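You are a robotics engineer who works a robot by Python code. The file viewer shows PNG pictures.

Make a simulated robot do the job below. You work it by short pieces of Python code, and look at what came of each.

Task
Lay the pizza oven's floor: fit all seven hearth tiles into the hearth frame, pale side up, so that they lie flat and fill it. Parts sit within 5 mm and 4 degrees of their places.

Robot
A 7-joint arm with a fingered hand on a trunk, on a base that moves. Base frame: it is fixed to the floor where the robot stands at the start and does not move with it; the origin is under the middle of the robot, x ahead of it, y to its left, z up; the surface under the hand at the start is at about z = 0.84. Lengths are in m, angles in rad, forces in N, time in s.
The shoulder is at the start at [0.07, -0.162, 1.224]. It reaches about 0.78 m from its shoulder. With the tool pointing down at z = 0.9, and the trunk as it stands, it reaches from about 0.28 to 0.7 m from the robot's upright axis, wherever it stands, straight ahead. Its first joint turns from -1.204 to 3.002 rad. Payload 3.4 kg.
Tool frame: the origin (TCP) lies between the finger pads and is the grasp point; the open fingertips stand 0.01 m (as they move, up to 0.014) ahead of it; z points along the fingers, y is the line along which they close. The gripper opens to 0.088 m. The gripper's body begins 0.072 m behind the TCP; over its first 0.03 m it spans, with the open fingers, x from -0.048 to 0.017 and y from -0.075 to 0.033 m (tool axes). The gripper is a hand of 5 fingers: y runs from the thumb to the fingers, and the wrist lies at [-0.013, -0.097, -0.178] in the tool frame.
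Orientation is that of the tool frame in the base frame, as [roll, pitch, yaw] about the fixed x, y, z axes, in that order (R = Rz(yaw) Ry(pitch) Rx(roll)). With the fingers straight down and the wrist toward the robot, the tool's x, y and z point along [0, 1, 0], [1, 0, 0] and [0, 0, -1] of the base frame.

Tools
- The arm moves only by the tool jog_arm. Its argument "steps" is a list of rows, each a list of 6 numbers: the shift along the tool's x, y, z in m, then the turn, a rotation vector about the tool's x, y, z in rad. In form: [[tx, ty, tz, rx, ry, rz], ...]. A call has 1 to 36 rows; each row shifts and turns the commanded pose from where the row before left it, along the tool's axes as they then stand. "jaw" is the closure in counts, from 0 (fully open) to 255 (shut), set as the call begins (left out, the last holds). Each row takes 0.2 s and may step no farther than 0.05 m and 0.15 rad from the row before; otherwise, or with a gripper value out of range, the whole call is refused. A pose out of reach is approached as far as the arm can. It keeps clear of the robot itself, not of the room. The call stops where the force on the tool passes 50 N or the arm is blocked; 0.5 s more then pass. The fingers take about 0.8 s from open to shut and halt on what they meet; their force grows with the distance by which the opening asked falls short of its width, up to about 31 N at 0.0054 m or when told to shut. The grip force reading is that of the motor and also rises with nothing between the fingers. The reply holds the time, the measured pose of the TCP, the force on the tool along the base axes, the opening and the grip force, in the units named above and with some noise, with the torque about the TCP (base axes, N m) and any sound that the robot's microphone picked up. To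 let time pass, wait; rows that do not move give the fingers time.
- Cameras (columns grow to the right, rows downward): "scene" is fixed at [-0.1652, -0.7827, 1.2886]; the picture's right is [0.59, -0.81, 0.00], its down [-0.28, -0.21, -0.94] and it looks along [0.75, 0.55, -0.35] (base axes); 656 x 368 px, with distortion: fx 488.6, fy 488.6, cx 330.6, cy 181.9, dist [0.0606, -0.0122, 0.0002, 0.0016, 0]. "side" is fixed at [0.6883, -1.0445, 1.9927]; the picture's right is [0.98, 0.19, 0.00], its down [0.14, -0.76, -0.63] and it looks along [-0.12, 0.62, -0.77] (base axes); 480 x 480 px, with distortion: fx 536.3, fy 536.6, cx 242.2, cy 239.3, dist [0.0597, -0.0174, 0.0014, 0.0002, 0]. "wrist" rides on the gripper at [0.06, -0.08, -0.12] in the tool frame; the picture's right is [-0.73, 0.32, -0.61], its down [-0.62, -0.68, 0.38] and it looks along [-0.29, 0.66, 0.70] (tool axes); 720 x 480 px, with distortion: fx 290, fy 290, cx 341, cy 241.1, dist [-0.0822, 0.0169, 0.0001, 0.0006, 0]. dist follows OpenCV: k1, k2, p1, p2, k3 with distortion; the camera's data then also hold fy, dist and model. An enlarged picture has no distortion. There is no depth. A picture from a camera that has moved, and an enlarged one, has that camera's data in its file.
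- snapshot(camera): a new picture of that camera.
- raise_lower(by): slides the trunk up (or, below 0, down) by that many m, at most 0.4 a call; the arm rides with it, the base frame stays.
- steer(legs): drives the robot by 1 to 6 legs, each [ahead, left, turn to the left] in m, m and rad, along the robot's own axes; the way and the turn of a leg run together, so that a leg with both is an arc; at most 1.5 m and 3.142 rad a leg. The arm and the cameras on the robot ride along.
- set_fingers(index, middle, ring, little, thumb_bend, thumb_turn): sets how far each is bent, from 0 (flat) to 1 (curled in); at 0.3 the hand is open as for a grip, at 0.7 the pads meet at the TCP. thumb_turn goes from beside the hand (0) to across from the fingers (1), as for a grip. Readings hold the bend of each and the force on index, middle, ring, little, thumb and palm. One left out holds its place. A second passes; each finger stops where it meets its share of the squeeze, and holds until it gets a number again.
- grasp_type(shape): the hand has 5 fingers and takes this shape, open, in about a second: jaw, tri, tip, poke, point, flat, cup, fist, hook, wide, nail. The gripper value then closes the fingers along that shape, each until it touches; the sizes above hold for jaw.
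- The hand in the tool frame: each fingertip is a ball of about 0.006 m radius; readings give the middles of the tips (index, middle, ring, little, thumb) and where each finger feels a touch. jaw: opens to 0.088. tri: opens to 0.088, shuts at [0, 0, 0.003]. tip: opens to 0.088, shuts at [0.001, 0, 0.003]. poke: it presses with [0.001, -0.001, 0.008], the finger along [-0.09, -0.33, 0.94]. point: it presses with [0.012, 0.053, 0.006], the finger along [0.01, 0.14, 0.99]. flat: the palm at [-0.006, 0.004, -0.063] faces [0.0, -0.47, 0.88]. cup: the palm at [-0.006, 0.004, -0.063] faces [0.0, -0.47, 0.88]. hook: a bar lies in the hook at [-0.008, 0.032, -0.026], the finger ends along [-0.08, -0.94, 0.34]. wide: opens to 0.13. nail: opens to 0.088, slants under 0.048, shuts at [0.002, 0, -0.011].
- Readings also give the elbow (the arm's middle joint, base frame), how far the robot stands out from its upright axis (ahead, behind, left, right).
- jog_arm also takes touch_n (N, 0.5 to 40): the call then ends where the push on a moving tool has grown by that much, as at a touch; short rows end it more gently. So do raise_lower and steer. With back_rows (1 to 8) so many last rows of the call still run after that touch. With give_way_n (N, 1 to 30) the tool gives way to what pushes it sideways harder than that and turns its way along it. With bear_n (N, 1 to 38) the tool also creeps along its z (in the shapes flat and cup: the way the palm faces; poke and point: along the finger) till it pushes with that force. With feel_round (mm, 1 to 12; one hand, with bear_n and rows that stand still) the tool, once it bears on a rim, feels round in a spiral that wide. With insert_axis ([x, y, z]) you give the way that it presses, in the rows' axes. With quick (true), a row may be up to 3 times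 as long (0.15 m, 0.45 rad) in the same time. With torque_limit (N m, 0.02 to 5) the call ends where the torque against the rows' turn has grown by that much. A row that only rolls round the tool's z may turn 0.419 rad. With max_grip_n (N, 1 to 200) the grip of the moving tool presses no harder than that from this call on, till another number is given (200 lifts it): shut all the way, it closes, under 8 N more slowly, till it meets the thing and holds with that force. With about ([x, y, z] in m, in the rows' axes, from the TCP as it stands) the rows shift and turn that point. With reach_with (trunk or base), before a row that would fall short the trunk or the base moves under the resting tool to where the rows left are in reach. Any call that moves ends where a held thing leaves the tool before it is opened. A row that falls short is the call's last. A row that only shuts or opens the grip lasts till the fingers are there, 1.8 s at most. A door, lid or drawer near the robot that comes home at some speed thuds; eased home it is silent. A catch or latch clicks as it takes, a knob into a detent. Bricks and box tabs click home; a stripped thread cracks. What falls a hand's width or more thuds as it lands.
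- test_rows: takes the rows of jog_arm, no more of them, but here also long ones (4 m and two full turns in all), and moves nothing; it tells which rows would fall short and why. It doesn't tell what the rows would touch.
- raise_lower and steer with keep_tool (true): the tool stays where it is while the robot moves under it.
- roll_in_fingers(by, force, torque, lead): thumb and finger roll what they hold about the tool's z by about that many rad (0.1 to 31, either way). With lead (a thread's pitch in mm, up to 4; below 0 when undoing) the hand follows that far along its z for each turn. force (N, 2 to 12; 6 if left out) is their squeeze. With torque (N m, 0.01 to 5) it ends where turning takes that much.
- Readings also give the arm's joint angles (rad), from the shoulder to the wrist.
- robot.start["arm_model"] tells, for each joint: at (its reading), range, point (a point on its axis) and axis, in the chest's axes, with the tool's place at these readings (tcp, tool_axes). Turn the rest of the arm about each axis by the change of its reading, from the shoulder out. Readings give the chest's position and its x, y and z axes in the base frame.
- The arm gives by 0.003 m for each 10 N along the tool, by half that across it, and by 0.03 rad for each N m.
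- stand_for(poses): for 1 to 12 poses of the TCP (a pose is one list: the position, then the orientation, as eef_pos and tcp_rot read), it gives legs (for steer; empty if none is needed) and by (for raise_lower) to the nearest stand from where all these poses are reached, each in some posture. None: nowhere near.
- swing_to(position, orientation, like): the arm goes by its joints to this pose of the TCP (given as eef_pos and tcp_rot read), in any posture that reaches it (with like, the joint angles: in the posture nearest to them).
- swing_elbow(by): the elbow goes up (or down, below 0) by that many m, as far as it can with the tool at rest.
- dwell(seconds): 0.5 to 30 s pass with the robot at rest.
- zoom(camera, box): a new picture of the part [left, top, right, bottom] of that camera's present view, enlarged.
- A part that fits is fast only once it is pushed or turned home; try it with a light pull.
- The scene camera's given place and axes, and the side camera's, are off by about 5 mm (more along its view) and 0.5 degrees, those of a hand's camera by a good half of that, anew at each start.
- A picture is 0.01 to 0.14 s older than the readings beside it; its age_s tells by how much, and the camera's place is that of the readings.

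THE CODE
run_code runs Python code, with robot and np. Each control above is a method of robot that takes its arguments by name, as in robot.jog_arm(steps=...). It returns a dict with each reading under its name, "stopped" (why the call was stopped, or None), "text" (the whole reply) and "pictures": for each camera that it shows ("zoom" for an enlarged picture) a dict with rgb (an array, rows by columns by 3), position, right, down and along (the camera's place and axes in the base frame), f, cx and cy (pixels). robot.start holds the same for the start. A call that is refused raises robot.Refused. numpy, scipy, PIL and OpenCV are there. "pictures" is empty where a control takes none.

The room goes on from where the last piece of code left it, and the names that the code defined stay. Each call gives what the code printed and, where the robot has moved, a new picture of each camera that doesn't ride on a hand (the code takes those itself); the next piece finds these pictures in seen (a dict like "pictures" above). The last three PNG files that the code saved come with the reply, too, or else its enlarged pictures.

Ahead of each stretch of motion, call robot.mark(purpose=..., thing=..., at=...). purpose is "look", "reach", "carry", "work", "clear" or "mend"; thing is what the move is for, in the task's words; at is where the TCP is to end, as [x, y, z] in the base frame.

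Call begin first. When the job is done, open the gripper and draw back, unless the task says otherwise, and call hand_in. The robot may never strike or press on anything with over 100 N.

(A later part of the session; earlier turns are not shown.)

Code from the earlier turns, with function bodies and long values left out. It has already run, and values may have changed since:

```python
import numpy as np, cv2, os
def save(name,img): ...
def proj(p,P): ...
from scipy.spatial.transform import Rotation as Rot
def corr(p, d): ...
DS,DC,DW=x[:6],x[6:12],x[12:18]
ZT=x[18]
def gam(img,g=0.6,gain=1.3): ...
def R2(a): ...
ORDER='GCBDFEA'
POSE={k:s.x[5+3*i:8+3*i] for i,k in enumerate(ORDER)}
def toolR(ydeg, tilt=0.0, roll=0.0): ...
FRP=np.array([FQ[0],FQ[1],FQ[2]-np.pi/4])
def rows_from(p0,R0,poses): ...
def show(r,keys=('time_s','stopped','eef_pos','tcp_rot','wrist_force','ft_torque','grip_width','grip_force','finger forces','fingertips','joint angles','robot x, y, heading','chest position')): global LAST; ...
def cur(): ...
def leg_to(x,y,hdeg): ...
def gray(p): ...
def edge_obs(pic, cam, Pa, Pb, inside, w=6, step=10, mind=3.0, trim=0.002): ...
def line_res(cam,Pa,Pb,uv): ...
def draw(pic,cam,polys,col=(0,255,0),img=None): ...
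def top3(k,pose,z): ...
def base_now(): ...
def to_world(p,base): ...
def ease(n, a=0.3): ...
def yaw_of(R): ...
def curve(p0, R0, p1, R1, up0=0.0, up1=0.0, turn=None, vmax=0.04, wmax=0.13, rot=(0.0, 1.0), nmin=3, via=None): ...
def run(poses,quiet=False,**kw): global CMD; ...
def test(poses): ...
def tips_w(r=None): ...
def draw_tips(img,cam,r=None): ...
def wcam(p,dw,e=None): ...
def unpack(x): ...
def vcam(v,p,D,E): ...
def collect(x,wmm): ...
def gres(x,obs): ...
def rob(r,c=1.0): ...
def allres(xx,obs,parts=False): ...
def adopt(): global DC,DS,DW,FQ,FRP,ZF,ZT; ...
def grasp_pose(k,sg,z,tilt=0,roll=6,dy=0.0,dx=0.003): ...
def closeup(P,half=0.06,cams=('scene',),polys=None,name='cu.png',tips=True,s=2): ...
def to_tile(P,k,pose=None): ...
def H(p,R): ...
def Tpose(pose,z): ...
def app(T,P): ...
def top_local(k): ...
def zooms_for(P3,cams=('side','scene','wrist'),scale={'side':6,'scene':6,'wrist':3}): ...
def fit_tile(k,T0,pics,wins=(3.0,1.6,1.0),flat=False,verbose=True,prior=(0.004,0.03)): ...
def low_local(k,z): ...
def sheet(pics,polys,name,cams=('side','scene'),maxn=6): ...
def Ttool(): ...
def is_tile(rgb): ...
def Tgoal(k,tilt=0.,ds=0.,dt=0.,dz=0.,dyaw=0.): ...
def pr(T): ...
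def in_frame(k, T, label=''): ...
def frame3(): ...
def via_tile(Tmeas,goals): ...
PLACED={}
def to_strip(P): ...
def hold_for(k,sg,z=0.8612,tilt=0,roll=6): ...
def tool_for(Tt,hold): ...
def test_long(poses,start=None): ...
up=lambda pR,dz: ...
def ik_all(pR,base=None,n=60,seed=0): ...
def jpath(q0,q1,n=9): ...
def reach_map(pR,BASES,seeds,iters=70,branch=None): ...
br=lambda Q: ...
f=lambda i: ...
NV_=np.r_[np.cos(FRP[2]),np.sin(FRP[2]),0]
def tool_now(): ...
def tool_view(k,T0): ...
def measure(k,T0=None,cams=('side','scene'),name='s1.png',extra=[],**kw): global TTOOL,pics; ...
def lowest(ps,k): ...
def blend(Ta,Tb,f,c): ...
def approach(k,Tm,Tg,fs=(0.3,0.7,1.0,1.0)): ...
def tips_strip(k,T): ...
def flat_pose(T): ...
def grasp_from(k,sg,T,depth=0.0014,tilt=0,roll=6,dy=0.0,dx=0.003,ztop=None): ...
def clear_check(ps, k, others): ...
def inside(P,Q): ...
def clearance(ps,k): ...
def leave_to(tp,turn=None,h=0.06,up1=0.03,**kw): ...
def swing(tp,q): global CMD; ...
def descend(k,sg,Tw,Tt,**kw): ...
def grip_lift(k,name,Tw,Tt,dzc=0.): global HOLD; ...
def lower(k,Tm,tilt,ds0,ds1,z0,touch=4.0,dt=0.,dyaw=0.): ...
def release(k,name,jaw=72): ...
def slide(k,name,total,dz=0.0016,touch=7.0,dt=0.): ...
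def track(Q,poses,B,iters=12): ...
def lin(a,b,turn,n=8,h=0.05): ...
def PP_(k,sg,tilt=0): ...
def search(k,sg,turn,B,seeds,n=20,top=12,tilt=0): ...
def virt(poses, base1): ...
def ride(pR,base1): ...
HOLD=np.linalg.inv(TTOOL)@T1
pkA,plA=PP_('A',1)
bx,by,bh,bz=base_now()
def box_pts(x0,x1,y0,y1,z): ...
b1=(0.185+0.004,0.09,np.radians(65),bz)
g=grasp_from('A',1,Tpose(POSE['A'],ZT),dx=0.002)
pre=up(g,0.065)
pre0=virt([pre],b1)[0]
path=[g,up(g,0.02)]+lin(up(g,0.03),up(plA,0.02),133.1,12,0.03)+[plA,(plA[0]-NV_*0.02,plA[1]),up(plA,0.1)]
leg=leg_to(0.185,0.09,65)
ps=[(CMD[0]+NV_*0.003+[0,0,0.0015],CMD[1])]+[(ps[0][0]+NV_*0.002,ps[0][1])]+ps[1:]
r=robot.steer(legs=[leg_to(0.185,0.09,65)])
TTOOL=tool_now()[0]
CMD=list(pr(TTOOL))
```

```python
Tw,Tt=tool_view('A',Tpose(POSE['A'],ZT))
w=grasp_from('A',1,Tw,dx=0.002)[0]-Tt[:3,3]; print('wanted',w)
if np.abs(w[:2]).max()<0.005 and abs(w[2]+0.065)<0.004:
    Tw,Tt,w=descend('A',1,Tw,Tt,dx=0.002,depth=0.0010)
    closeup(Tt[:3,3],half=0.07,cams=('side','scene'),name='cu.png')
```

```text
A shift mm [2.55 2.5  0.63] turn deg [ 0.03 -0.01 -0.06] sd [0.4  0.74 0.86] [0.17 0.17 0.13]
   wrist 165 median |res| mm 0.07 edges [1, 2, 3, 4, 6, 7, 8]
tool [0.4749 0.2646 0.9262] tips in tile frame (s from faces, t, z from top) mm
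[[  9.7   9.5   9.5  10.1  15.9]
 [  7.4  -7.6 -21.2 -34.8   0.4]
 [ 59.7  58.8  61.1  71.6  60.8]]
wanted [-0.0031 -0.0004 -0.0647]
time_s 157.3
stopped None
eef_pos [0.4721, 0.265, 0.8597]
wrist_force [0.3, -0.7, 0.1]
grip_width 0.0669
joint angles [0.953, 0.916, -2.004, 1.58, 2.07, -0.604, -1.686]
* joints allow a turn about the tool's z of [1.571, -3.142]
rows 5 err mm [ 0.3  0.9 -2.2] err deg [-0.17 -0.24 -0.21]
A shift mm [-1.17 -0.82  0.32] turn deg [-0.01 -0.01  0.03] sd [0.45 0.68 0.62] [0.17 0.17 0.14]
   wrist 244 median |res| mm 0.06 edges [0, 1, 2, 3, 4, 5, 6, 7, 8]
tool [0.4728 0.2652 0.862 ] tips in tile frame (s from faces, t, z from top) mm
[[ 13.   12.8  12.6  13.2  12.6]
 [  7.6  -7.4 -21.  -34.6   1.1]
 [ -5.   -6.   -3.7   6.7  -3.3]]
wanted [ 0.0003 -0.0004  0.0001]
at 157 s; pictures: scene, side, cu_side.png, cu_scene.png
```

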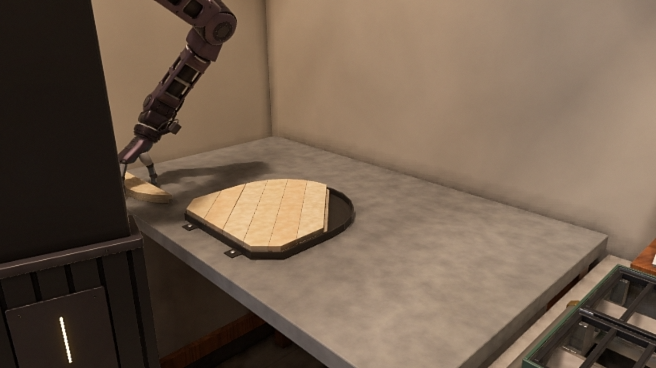

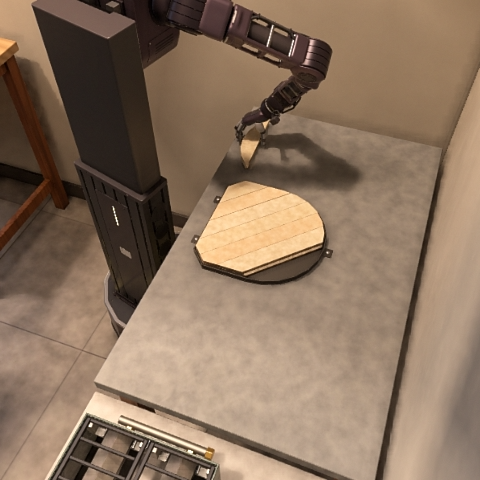

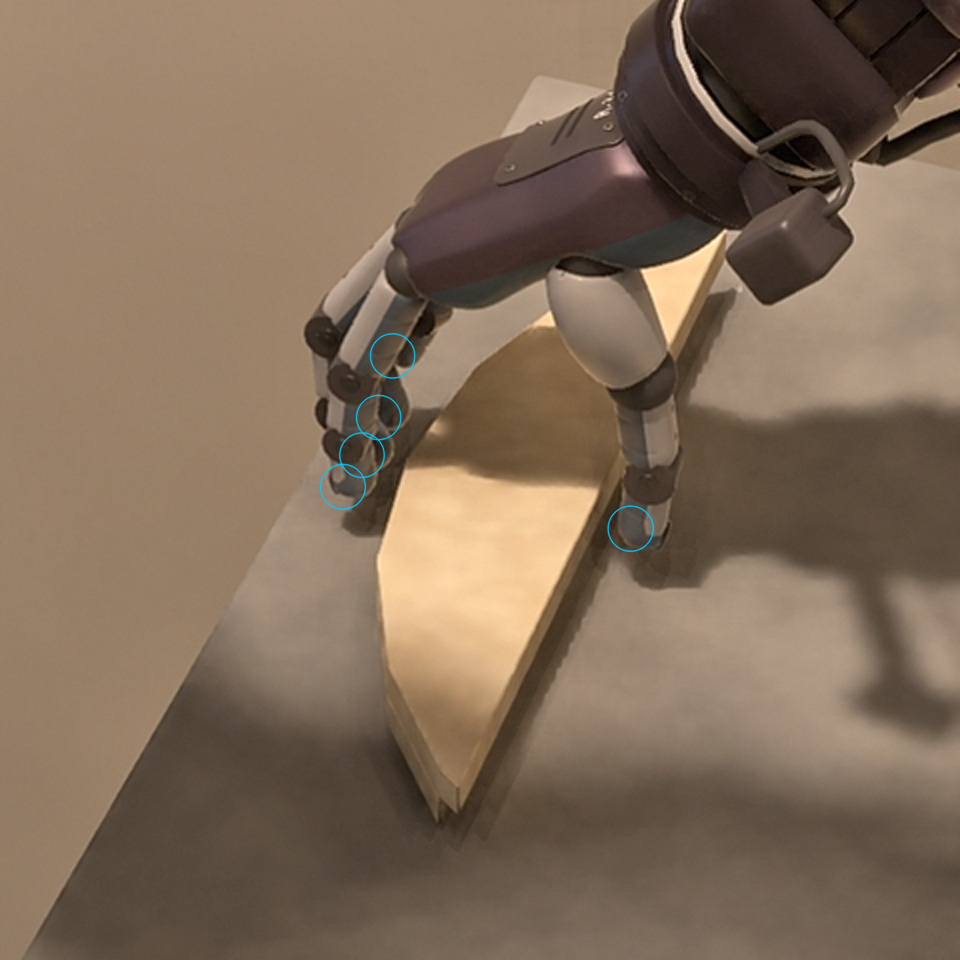

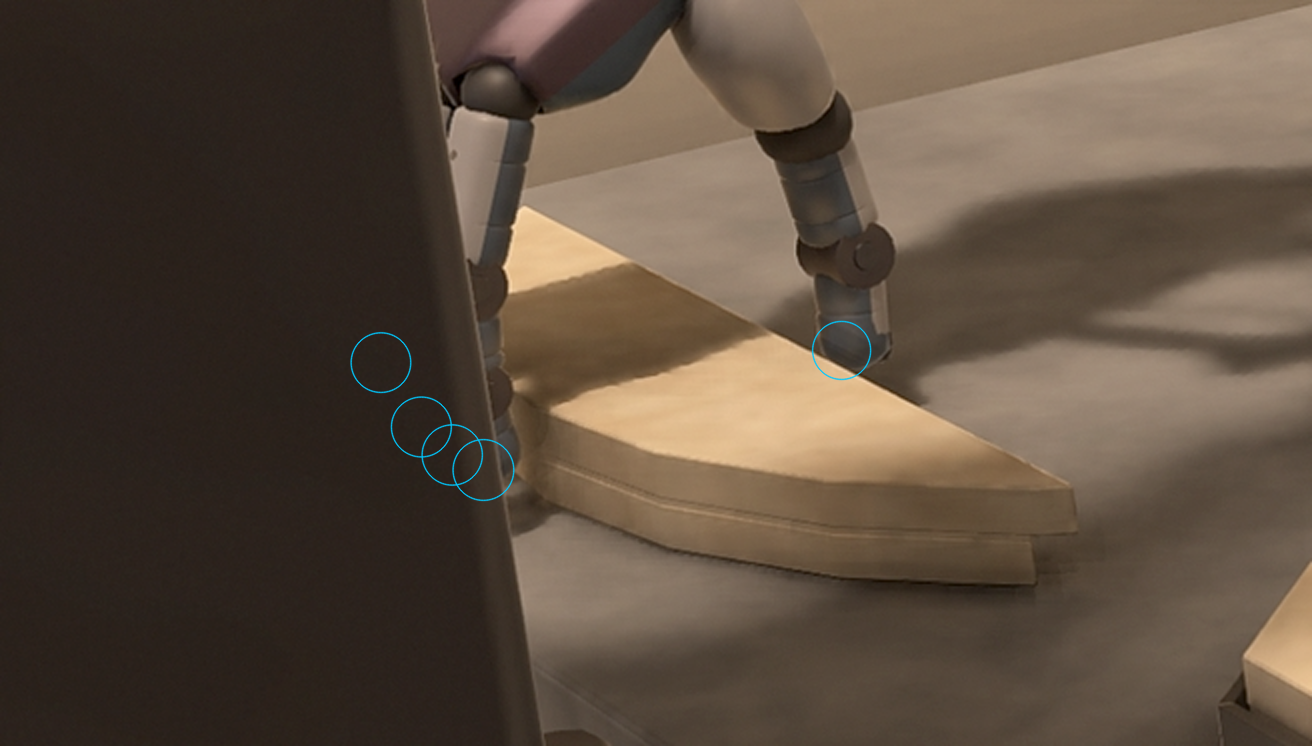

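```python
T1=grip_lift('A','seventh hearth tile',Tw,Tt,dzc=-0.0005)
print(HOLD.round(4)); print(Rot.from_matrix(T1[:3,:3]).as_euler('xyz',degrees=True).round(2)); out=tips_strip('A',T1)
```

```text
time_s 159.2
stopped None
eef_pos [0.4723, 0.2651, 0.8597]
tcp_rot [-3.137, -0.106, -1.716]
wrist_force [0.0, -0.3, 1.3]
ft_torque [-0.02, -0.03, 0.03]
grip_width 0.039
grip_force 30.7
finger forces [15.5, 9.1, 3.8, 0.0, 29.8, 0.1]
fingertips [[0.0063, 0.0292, 0.0033], [-0.0102, 0.0297, 0.0031], [-0.0233, 0.0278, 0.0], [-0.0356, 0.0265, -0.0098], [-0.0002, -0.0292, 0.003]]
joint angles [0.953, 0.916, -2.004, 1.58, 2.07, -0.604, -1.686]
robot x, y, heading [0.1894, 0.0887, 1.138]
chest position [0.1898, 0.0897, 1.3757]
* mean force [0.38, 0.04, 0.29]
* touch [[0.0044, 0.0263, 0.003], [-0.009, 0.0258, 0.0037], [-0.0229, 0.0236, -0.0002], None, [0.0005, -0.0253, 0.003]]
* joints allow a turn about the tool's z of [1.571, -3.142]
rows 4 err mm [ 0.5  1.  -1.7] err deg [-0.11 -0.25 -0.15]
[[ 0.1596  0.0062 -0.0042]
 [ 0.159  -0.007  -0.0063]
 [ 0.1568 -0.0213 -0.0039]
 [ 0.108   0.0024 -0.0045]] 0.10635418600489203 0.15948810340947298
time_s 160.5
stopped None
eef_pos [0.4739, 0.2645, 0.8779]
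tcp_rot [-3.137, -0.106, -1.716]
wrist_force [0.3, -0.5, -2.8]
ft_torque [-0.01, 0.0, 0.03]
grip_width 0.0382
grip_force 30.9
finger forces [15.6, 9.1, 4.0, 0.0, 29.2, 0.0]
fingertips [[0.0063, 0.0292, 0.0033], [-0.0102, 0.0297, 0.0031], [-0.0233, 0.0278, 0.0], [-0.0347, 0.024, -0.0098], [-0.0002, -0.0292, 0.003]]
joint angles [1.019, 0.948, -2.051, 1.653, 2.053, -0.593, -1.637]
robot x, y, heading [0.1894, 0.0887, 1.138]
chest position [0.1891, 0.0914, 1.3766]
* touch [[0.0056, 0.0264, 0.0031], [-0.0088, 0.0264, 0.002], [-0.0225, 0.0237, 0.0002], None, [-0.0006, -0.0259, 0.0032]]
* joints allow a turn about the tool's z of [0.524, -2.967]
rows 4 err mm [ 2.1  0.4 -1.5] err deg [-0.11 -0.25 -0.15]
A shift mm [-2.05  0.02 -1.32] turn deg [-0.12 -0.36 -1.31] sd [0.07 0.25 0.09] [0.06 0.21 0.06]
   side 37 median |res| mm 0.09 edges [0, 1, 2, 3, 6, 8]
   scene 33 median |res| mm 0.03 edges [1, 2, 3, 7, 8]
 A low edge off (s,t,z) mm [-539.8   102.64   14.02] pitch/tilt/yaw deg [  -0.15   -0.25 -134.54]
[[-0.0204  0.9941  0.1068  0.0012]
 [ 0.9997  0.0215 -0.0087 -0.1353]
 [-0.0109  0.1066 -0.9942  0.001 ]
 [ 0.      0.      0.      1.    ]]
[ -0.15  -0.25 170.5 ]
[[  4.8   5.7   4.1   0.6   0.3]
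 [  8.9  -7.5 -20.9 -33.4   1.2]
 [ -3.2  -4.8  -3.1   5.5  -3.1]]
at 160 s; pictures: scene, side, s1.png
```

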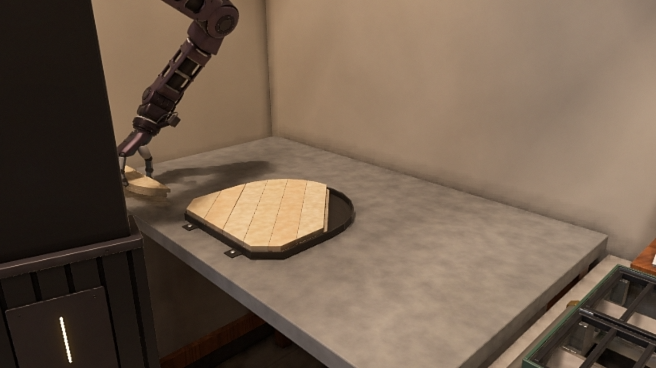

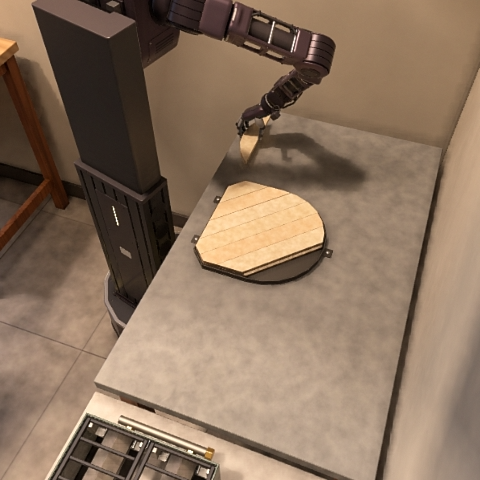

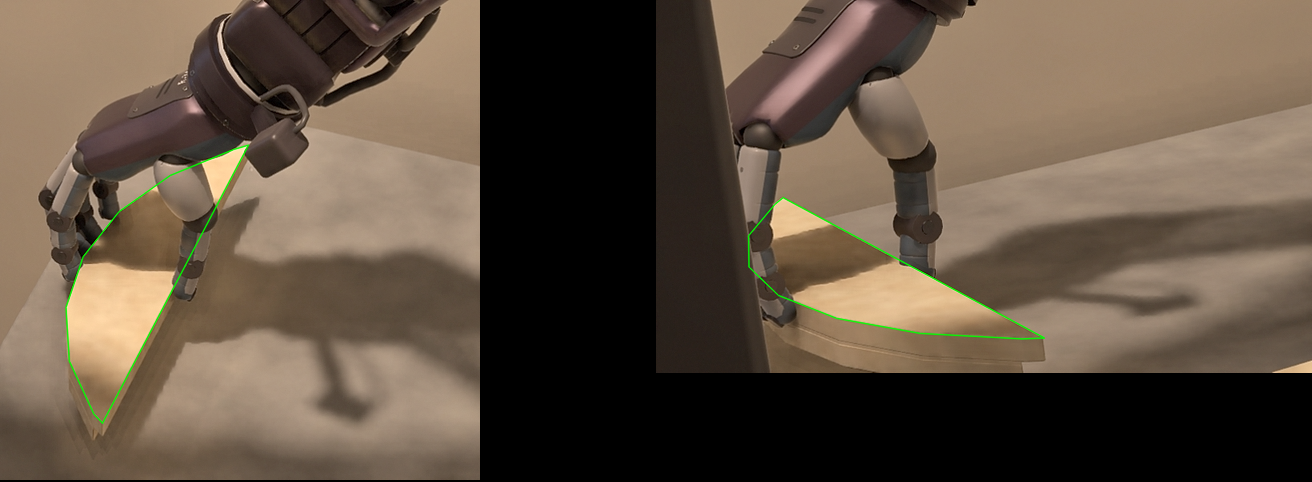

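```python
CMD=list(pr(TTOOL))
tp=tool_for(Tgoal('A',9,ds=-0.002,dz=0.020),HOLD)
ps=curve(*CMD,*tp,up0=0.05,up1=0.042,rot=(0.15,0.88),vmax=0.036,turn=(yaw_of(tp[1])-yaw_of(CMD[1]))%360)
test(ps); cl=clearance(ps,'A'); print(cl); print(np.array([p[2] for p,R in ps]).round(3))
ok='every row' in robot.test_rows(steps=rows_from(CMD[0],CMD[1],ps))['text'].split('\n')[0]
if ok and cl.min()>=5 and len(ps)<=36:
    r=run(ps)
    T1=measure('A',extra=[frame3()[1]],wins=(7,4,2,1.0),prior=(0.005,0.06))
    print((np.linalg.inv(TTOOL)@T1-HOLD).round(4))
```

```text
27 max step 0.026 0.124 every row is in reach
[21. 30. 41. 50. 55. 59. 38. 40. 41. 42. 43. 43. 43. 43. 43. 42. 41. 40. 38. 36. 34. 31. 30. 28. 21. 12.  9.]
[0.883 0.892 0.903 0.912 0.917 0.921 0.924 0.926 0.928 0.929 0.93  0.93  0.931 0.931 0.93  0.93  0.929 0.928 0.927 0.925 0.923 0.92  0.916 0.911
 0.902 0.893 0.889]
time_s 167.0
stopped None
eef_pos [0.6653, -0.2105, 0.8888]
tcp_rot [-2.977, -0.108, 0.615]
wrist_force [0.0, 0.5, -3.2]
ft_torque [0.02, -0.03, 0.04]
grip_width 0.0373
grip_force 31.0
finger forces [16.3, 10.0, 5.0, 0.0, 30.3, 0.0]
fingertips [[0.0047, 0.0297, 0.0036], [-0.0102, 0.0297, 0.0031], [-0.0233, 0.0278, 0.0], [-0.0347, 0.024, -0.0098], [-0.0015, -0.0284, 0.0021]]
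joint angles [0.094, 1.445, -2.176, 1.51, -0.483, -0.611, -1.923]
robot x, y, heading [0.1894, 0.0887, 1.138]
chest position [0.1899, 0.0896, 1.3726]
* touch [[0.0041, 0.0256, 0.0027], [-0.0085, 0.026, 0.0045], [-0.0224, 0.0242, -0.0001], None, [-0.0015, -0.0264, 0.0021]]
* joints allow a turn about the tool's z of [0.524, -1.571]
rows 27 err mm [ 2.8 -0.9 -0.5] err deg [-0.13 -0.03 -0.02]
A shift mm [1.42 0.81 0.29] turn deg [ 0.53 -1.14 -0.27] sd [0.07 0.23 0.15] [0.11 0.32 0.06]
   side 65 median |res| mm 0.08 edges [0, 2, 3, 4, 5, 6, 7, 8]
   scene 32 median |res| mm 0.18 edges [2, 3, 5, 6, 8]
 A low edge off (s,t,z) mm [ 2.1   2.46 20.72] pitch/tilt/yaw deg [ 0.46  7.87 -0.11]
[[-0.0027  0.0008 -0.0088  0.0012]
 [-0.0005  0.0046 -0.0201  0.0015]
 [-0.0203 -0.0094 -0.0005  0.0025]
 [ 0.      0.      0.      0.    ]]
at 167 s; pictures: scene, side, s1.png
```

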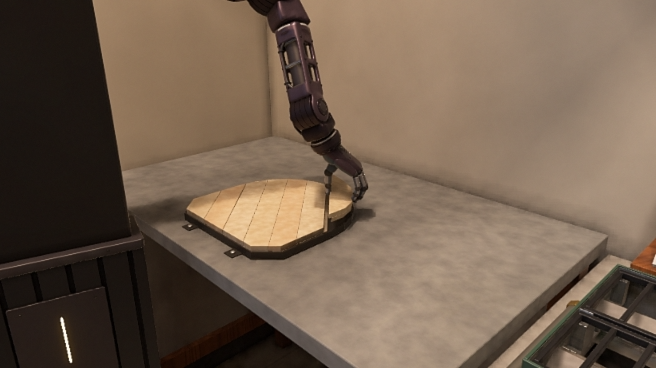

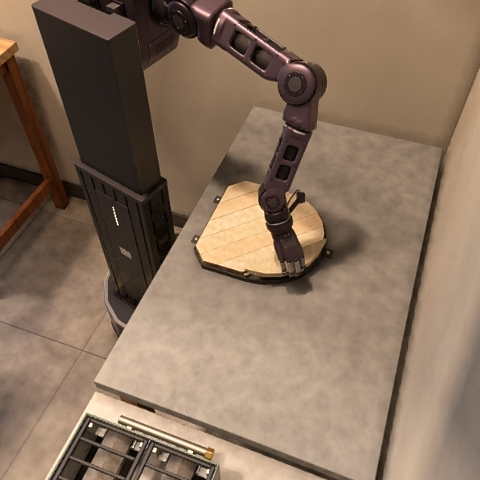

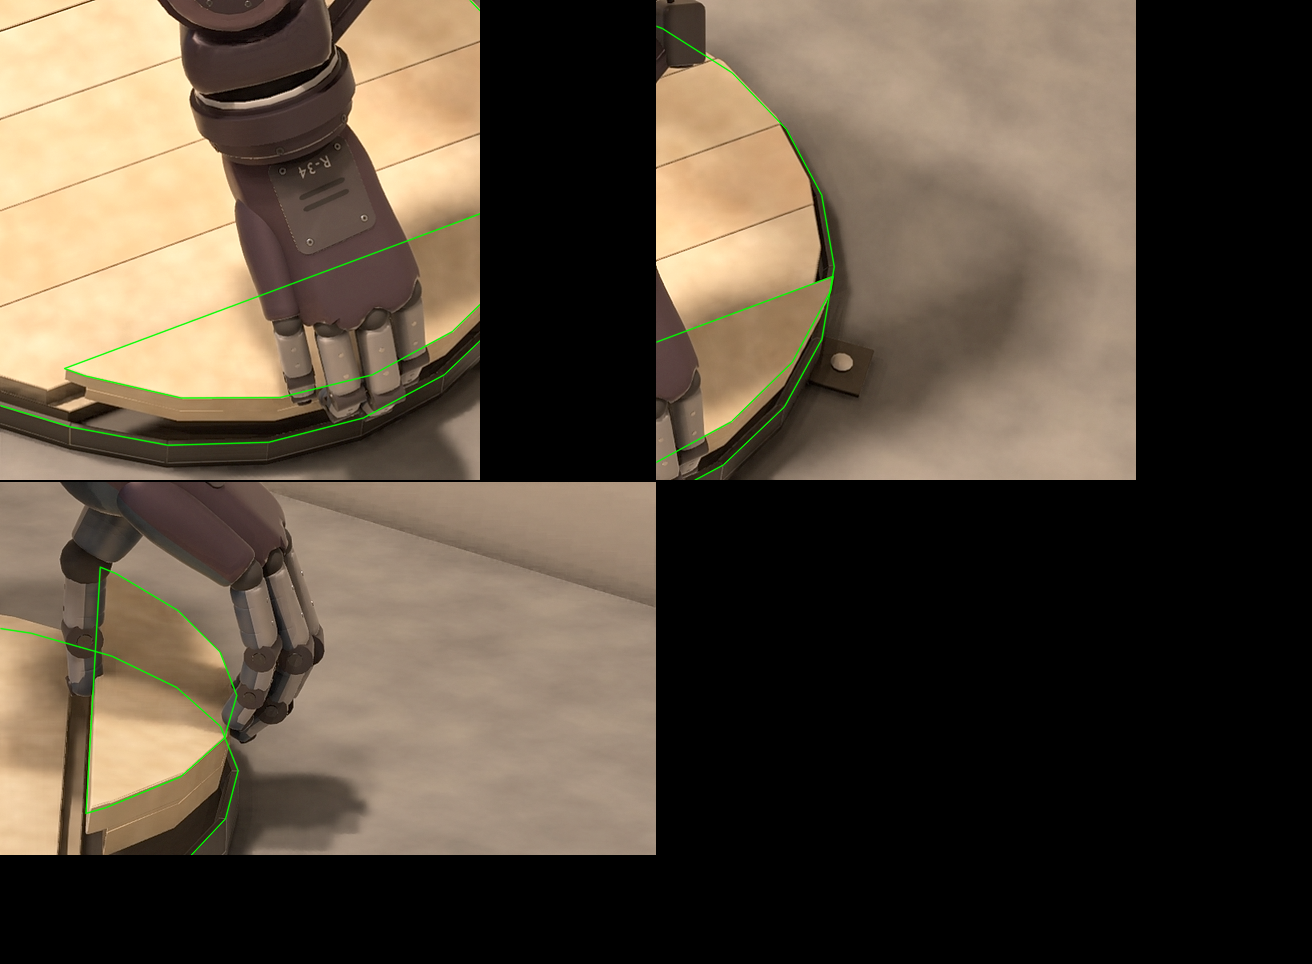

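```python
HOLD=np.linalg.inv(TTOOL)@T1
r=run(approach('A',T1,Tgoal('A',9,ds=-0.0025,dt=0.0001,dz=0.014)))
T1=measure('A',extra=[frame3()[1]],wins=(4,2,1.0)); out=tips_strip('A',T1)
```

```text
time_s 168.0
stopped None
eef_pos [0.6599, -0.2081, 0.8835]
tcp_rot [-2.955, -0.102, 0.613]
wrist_force [0.4, -0.6, -4.5]
ft_torque [0.04, -0.01, -0.01]
grip_width 0.0373
grip_force 31.3
finger forces [16.2, 10.1, 4.9, 0.1, 30.3, 0.1]
fingertips [[0.0047, 0.0297, 0.0036], [-0.0102, 0.0297, 0.0031], [-0.0233, 0.0278, 0.0], [-0.0348, 0.0229, -0.01], [-0.0015, -0.0284, 0.0021]]
joint angles [0.084, 1.426, -2.171, 1.491, -0.511, -0.597, -1.89]
robot x, y, heading [0.1894, 0.0887, 1.138]
chest position [0.1898, 0.0895, 1.3726]
* touch [[0.0045, 0.0266, 0.0031], [-0.0088, 0.0259, 0.0036], [-0.0215, 0.024, 0.0003], None, [-0.0009, -0.0264, 0.0019]]
* joints allow a turn about the tool's z of [0.524, -1.571]
rows 4 err mm [ 1.7 -0.6  0.4] err deg [ 0.03 -0.04 -0.18]
A shift mm [-0.55  0.72 -0.97] turn deg [ 0.13 -0.21  0.1 ] sd [0.07 0.22 0.15] [0.09 0.29 0.06]
   side 72 median |res| mm 0.07 edges [0, 1, 2, 3, 4, 5, 6, 7, 8]
   scene 36 median |res| mm 0.11 edges [1, 2, 3, 5, 6, 8]
 A low edge off (s,t,z) mm [-2.56 -0.86 13.56] pitch/tilt/yaw deg [-0.04  8.78 -0.2 ]
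[[  4.4   4.7   3.2  -1.1   0.4]
 [  5.9  -9.  -22.4 -34.9  -1.8]
 [ -3.8  -4.8  -2.9   6.1  -1. ]]
at 168 s; pictures: scene, side, s1.png
```

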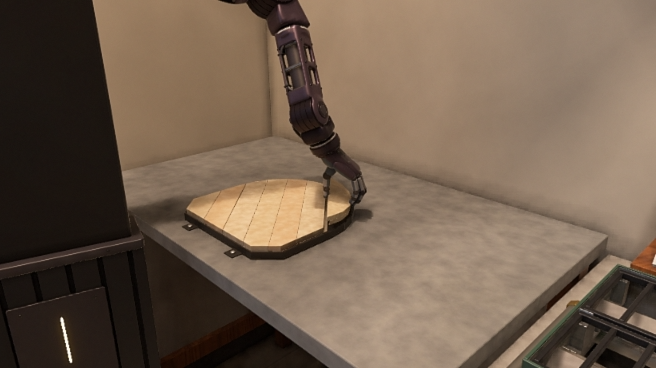

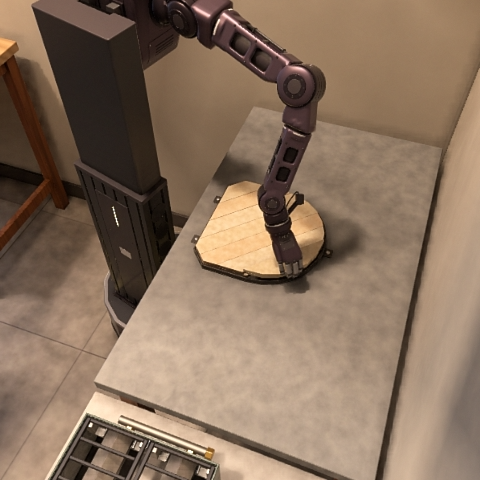

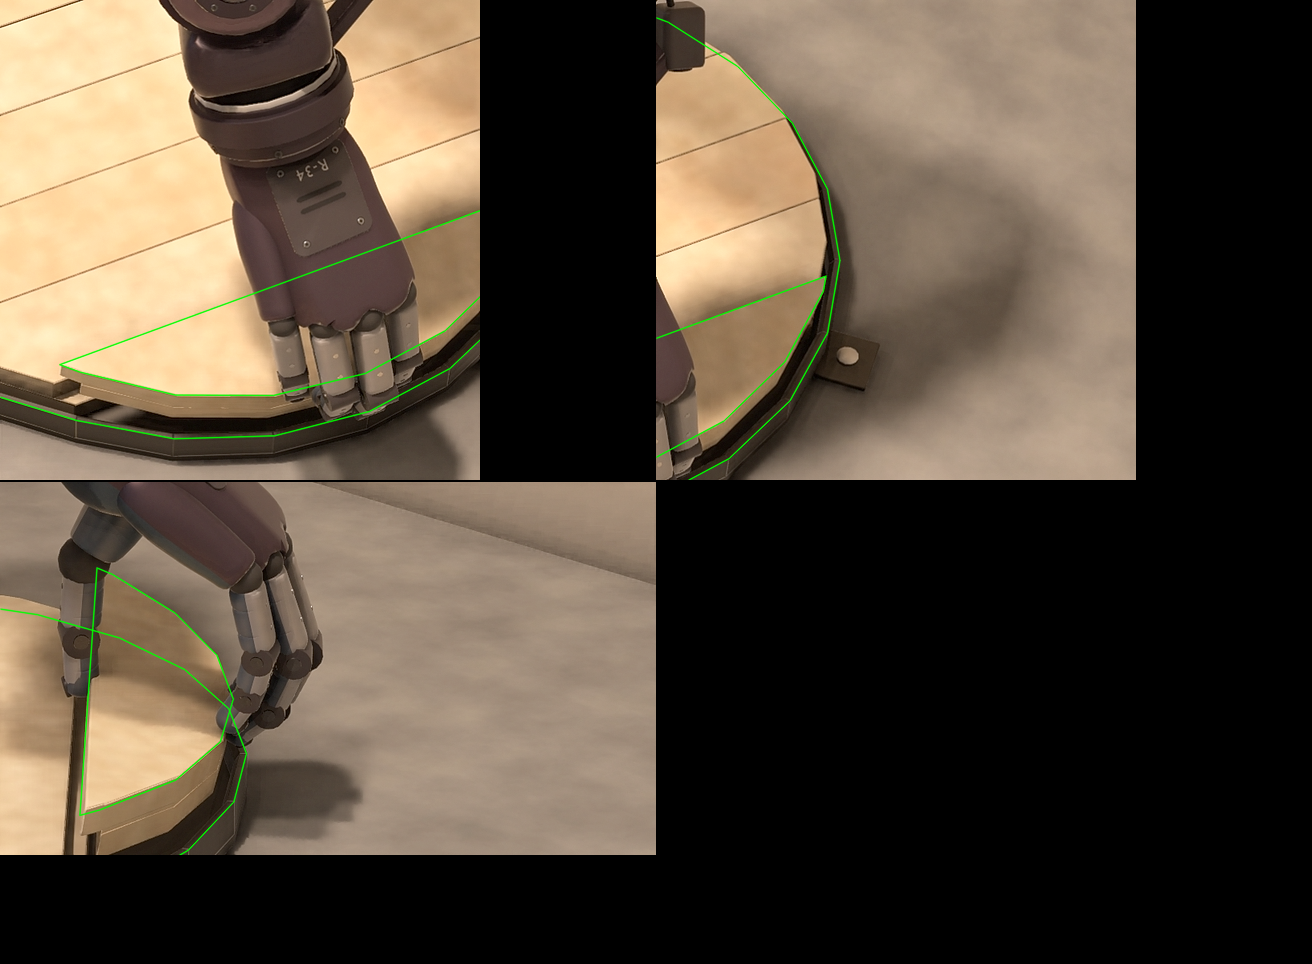

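```python
HOLD=np.linalg.inv(TTOOL)@T1
goals=[Tgoal('A',9,ds=-0.0026,dt=-0.0001,dz=z) for z in (0.0125,0.0105,0.008,0.006,0.0045,0.0033,0.0023,0.0014,0.0006,-0.0002,-0.001)]
r=run(via_tile(T1,goals),touch_n=3.5)
T1=measure('A',extra=[frame3()[1]],wins=(4,2,1.0)); out=tips_strip('A',T1)
```

```text
time_s 170.4
stopped stopped in row 9: the force on the tool changed by as much as was asked; the commanded pose now lies on the row's line, as far along as the tool got
eef_pos [0.6609, -0.2084, 0.8734]
tcp_rot [-2.956, -0.102, 0.62]
wrist_force [0.1, 0.8, -3.3]
ft_torque [-0.06, -0.02, 0.01]
grip_width 0.0377
grip_force 30.5
finger forces [15.6, 12.3, 4.3, 0.0, 30.2, 0.0]
fingertips [[0.0047, 0.0297, 0.0036], [-0.0102, 0.0291, 0.0032], [-0.0233, 0.0278, 0.0], [-0.0348, 0.0229, -0.01], [-0.0008, -0.0302, 0.0027]]
joint angles [0.073, 1.389, -2.168, 1.447, -0.511, -0.59, -1.876]
robot x, y, heading [0.1894, 0.0887, 1.138]
chest position [0.1896, 0.0898, 1.3726]
* touch [[0.0039, 0.0269, 0.0034], [-0.0097, 0.025, 0.0038], [-0.022, 0.0241, 0.0005], None, [-0.0014, -0.026, 0.0017]]
* joints allow a turn about the tool's z of [1.745, -1.571]
* stopped in row 9 the force on the tool changed by as much as was asked; the commanded pose now lies on the row's line, as far along as the tool got
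rows 11 err mm [ 2.1 -1.2  4.7] err deg [-0.21 -0.17  0.02]
A shift mm [ 0.3  -0.38  0.19] turn deg [-0.67  1.04  0.31] sd [0.06 0.2  0.12] [0.06 0.27 0.05]
   side 88 median |res| mm 0.05 edges [0, 1, 2, 3, 4, 5, 6, 7, 8]
   scene 41 median |res| mm 0.07 edges [1, 2, 3, 5, 6, 7, 8]
 A low edge off (s,t,z) mm [-2.51  0.76  3.38] pitch/tilt/yaw deg [-0.54  9.75  0.65]
[[  4.2   3.8   2.8  -1.7   2.5]
 [  6.1  -8.7 -22.1 -34.7  -0.6]
 [ -3.4  -4.6  -2.8   6.   -2.2]]
at 170 s; pictures: scene, side, s1.png
```

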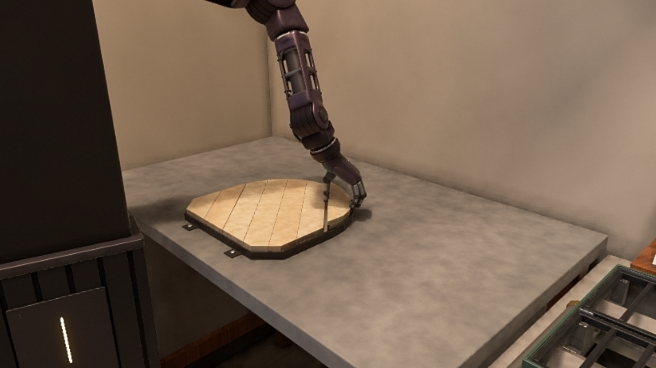

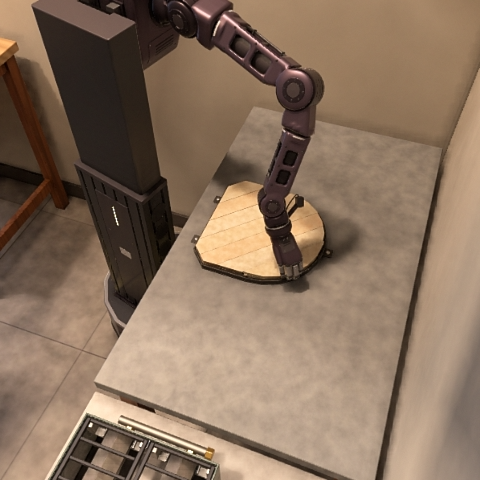

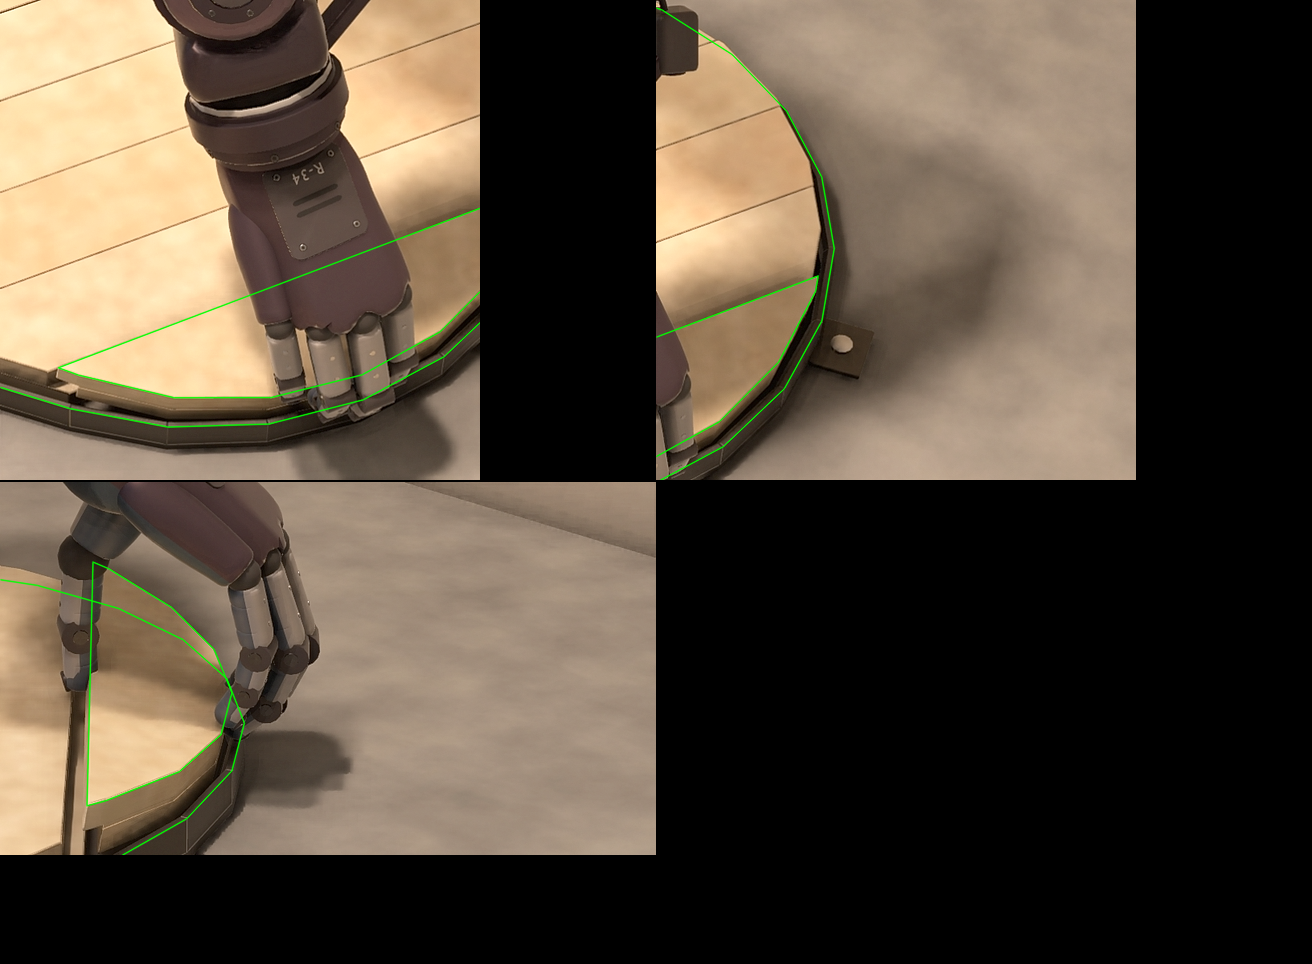

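```python
CMD=list(pr(TTOOL))
out=release('A','seventh hearth tile',jaw=80)
```

```text
time_s 171.9
stopped None
eef_pos [0.6612, -0.2075, 0.8712]
tcp_rot [-2.954, -0.102, 0.62]
wrist_force [0.4, 0.6, -0.2]
ft_torque [0.03, 0.01, -0.02]
grip_width 0.0599
grip_force 0.0
finger forces [0.0, 0.2, 0.0, 0.0, 0.0, 0.0]
fingertips [[0.0047, 0.0361, 0.0034], [-0.0092, 0.0369, 0.0036], [-0.0233, 0.036, -0.0005], [-0.0351, 0.0364, -0.0109], [0.0004, -0.037, 0.0015]]
joint angles [0.073, 1.388, -2.168, 1.445, -0.511, -0.59, -1.874]
robot x, y, heading [0.1894, 0.0887, 1.138]
chest position [0.1894, 0.0891, 1.3736]
* mean force [-0.12, 0.51, 0.25]
* joints allow a turn about the tool's z of [1.745, -1.571]
rows 3 err mm [-0.1  1.3 -2.5] err deg [ 0.19 -0.05 -0.19]
A shift mm [-1.89  0.97 -0.17] turn deg [ 0.14  0.2  -0.45] sd [0.07 0.23 0.12] [0.06 0.21 0.05]
   side 85 median |res| mm 0.11 edges [1, 2, 3, 4, 5, 6, 7, 8]
   scene 49 median |res| mm 0.05 edges [0, 1, 2, 3, 4, 5, 6, 7, 8]
 A low edge off (s,t,z) mm [-1.96  0.8  -0.26] pitch/tilt/yaw deg [ 0.13  0.2  -0.45]
[[ 11.6  12.6  12.8  15.4   6.7]
 [  6.9  -6.9 -21.4 -34.   -0.4]
 [ -2.7  -4.4  -1.6   7.3  12. ]]
at 172 s; pictures: scene, side, s1.png
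```

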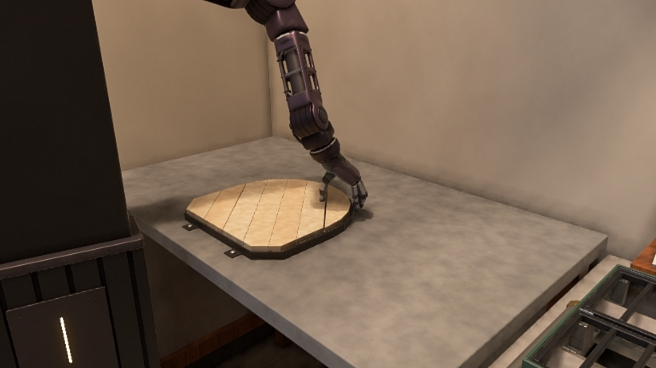

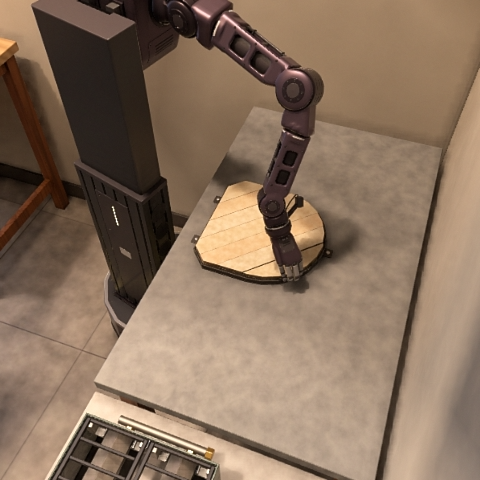

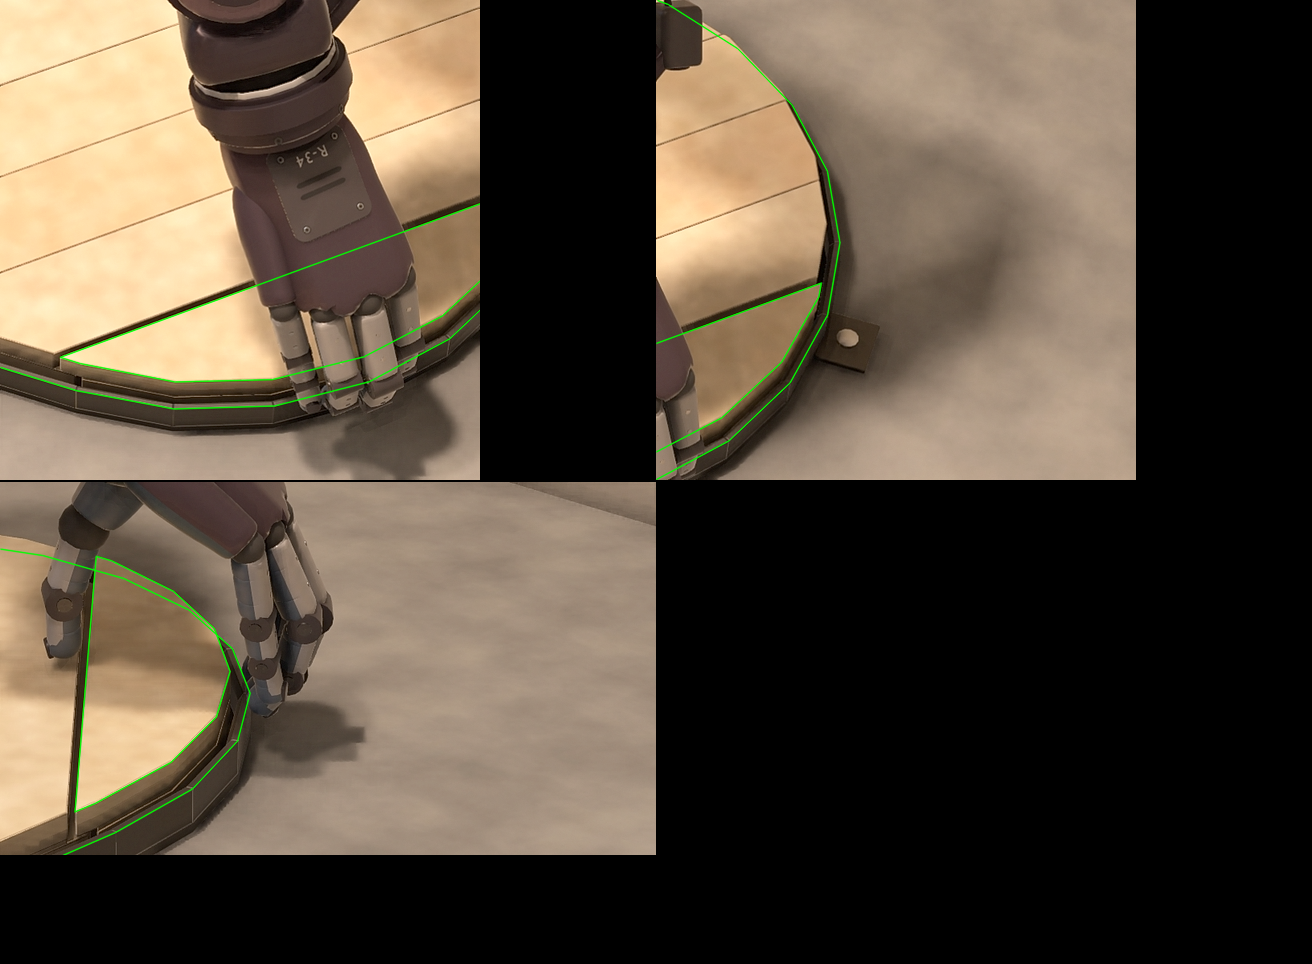

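```python
p0,R0=CMD
tp=(np.array([0.60,-0.08,1.05]),toolR(-40,0,0))
ps=curve(p0,R0,*tp,up0=0.07,vmax=0.04,rot=(0.2,1.0))
test(ps); print(np.array([p for p,R in ps]).round(3))
ok='every row' in robot.test_rows(steps=rows_from(CMD[0],CMD[1],ps))['text'].split('\n')[0]
if ok:
    robot.mark(purpose='clear',thing='seventh hearth tile',at=[float(v) for v in tp[0]])
    r=run(ps,jaw=0)
    FIN={}
    for k in ORDER: FIN[k]=measure(k,PLACED[k],extra=[frame3()[1]],wins=(2,1.0),name='s1.png',verbose=False)
    closeup(np.r_[FRP[:2],0.86],half=0.22,cams=('side','scene'),name='fin.png',tips=False)
```

```text
8 max step 0.039 0.101 every row is in reach
[[ 0.661 -0.209  0.885]
 [ 0.66  -0.206  0.916]
 [ 0.653 -0.191  0.951]
 [ 0.642 -0.167  0.979]
 [ 0.629 -0.14   1.004]
 [ 0.615 -0.112  1.026]
 [ 0.604 -0.089  1.044]
 [ 0.6   -0.08   1.05 ]]
time_s 174.1
stopped None
eef_pos [0.6013, -0.0798, 1.0499]
tcp_rot [-3.135, 0.001, 0.866]
wrist_force [-0.4, 0.0, -0.4]
ft_torque [0.0, -0.01, -0.01]
grip_width 0.0805
grip_force 0.0
finger forces [0.0, 0.1, 0.0, 0.0, 0.1, 0.1]
fingertips [[0.0053, 0.0489, 0.0023], [-0.0105, 0.0495, 0.0041], [-0.0226, 0.0508, 0.0006], [-0.0359, 0.0481, -0.0163], [-0.0001, -0.0499, 0.0007]]
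joint angles [-0.045, 1.957, -1.709, 2.496, -0.01, -1.155, -2.862]
robot x, y, heading [0.1894, 0.0887, 1.138]
chest position [0.1897, 0.0893, 1.3737]
* joints allow a turn about the tool's z of [4.189, -1.047]
rows 8 err mm [ 1.3  0.2 -0.1] err deg [ 0.2   0.33 -0.38]
 G low edge off (s,t,z) mm [-1.26  0.16  0.52] pitch/tilt/yaw deg [-0.04 -0.61  0.04]
 C low edge off (s,t,z) mm [-1.46 -0.04  0.55] pitch/tilt/yaw deg [ 0.07 -0.69 -0.07]
 B low edge off (s,t,z) mm [-1.41  0.13  1.14] pitch/tilt/yaw deg [ 0.02 -1.38 -0.08]
 D low edge off (s,t,z) mm [-1.89  0.38  1.51] pitch/tilt/yaw deg [-0.03 -1.98 -0.04]
 F low edge off (s,t,z) mm [-2.81  0.16  1.47] pitch/tilt/yaw deg [-0.01 -2.08 -0.07]
 E low edge off (s,t,z) mm [-3.8   0.5   0.64] pitch/tilt/yaw deg [ 0.07 -1.04 -0.13]
 A low edge off (s,t,z) mm [-1.97  0.53 -0.15] pitch/tilt/yaw deg [ 0.11  0.22 -0.43]
at 198 s; pictures: scene, side, s1.png, fin_side.png, fin_scene.png
```

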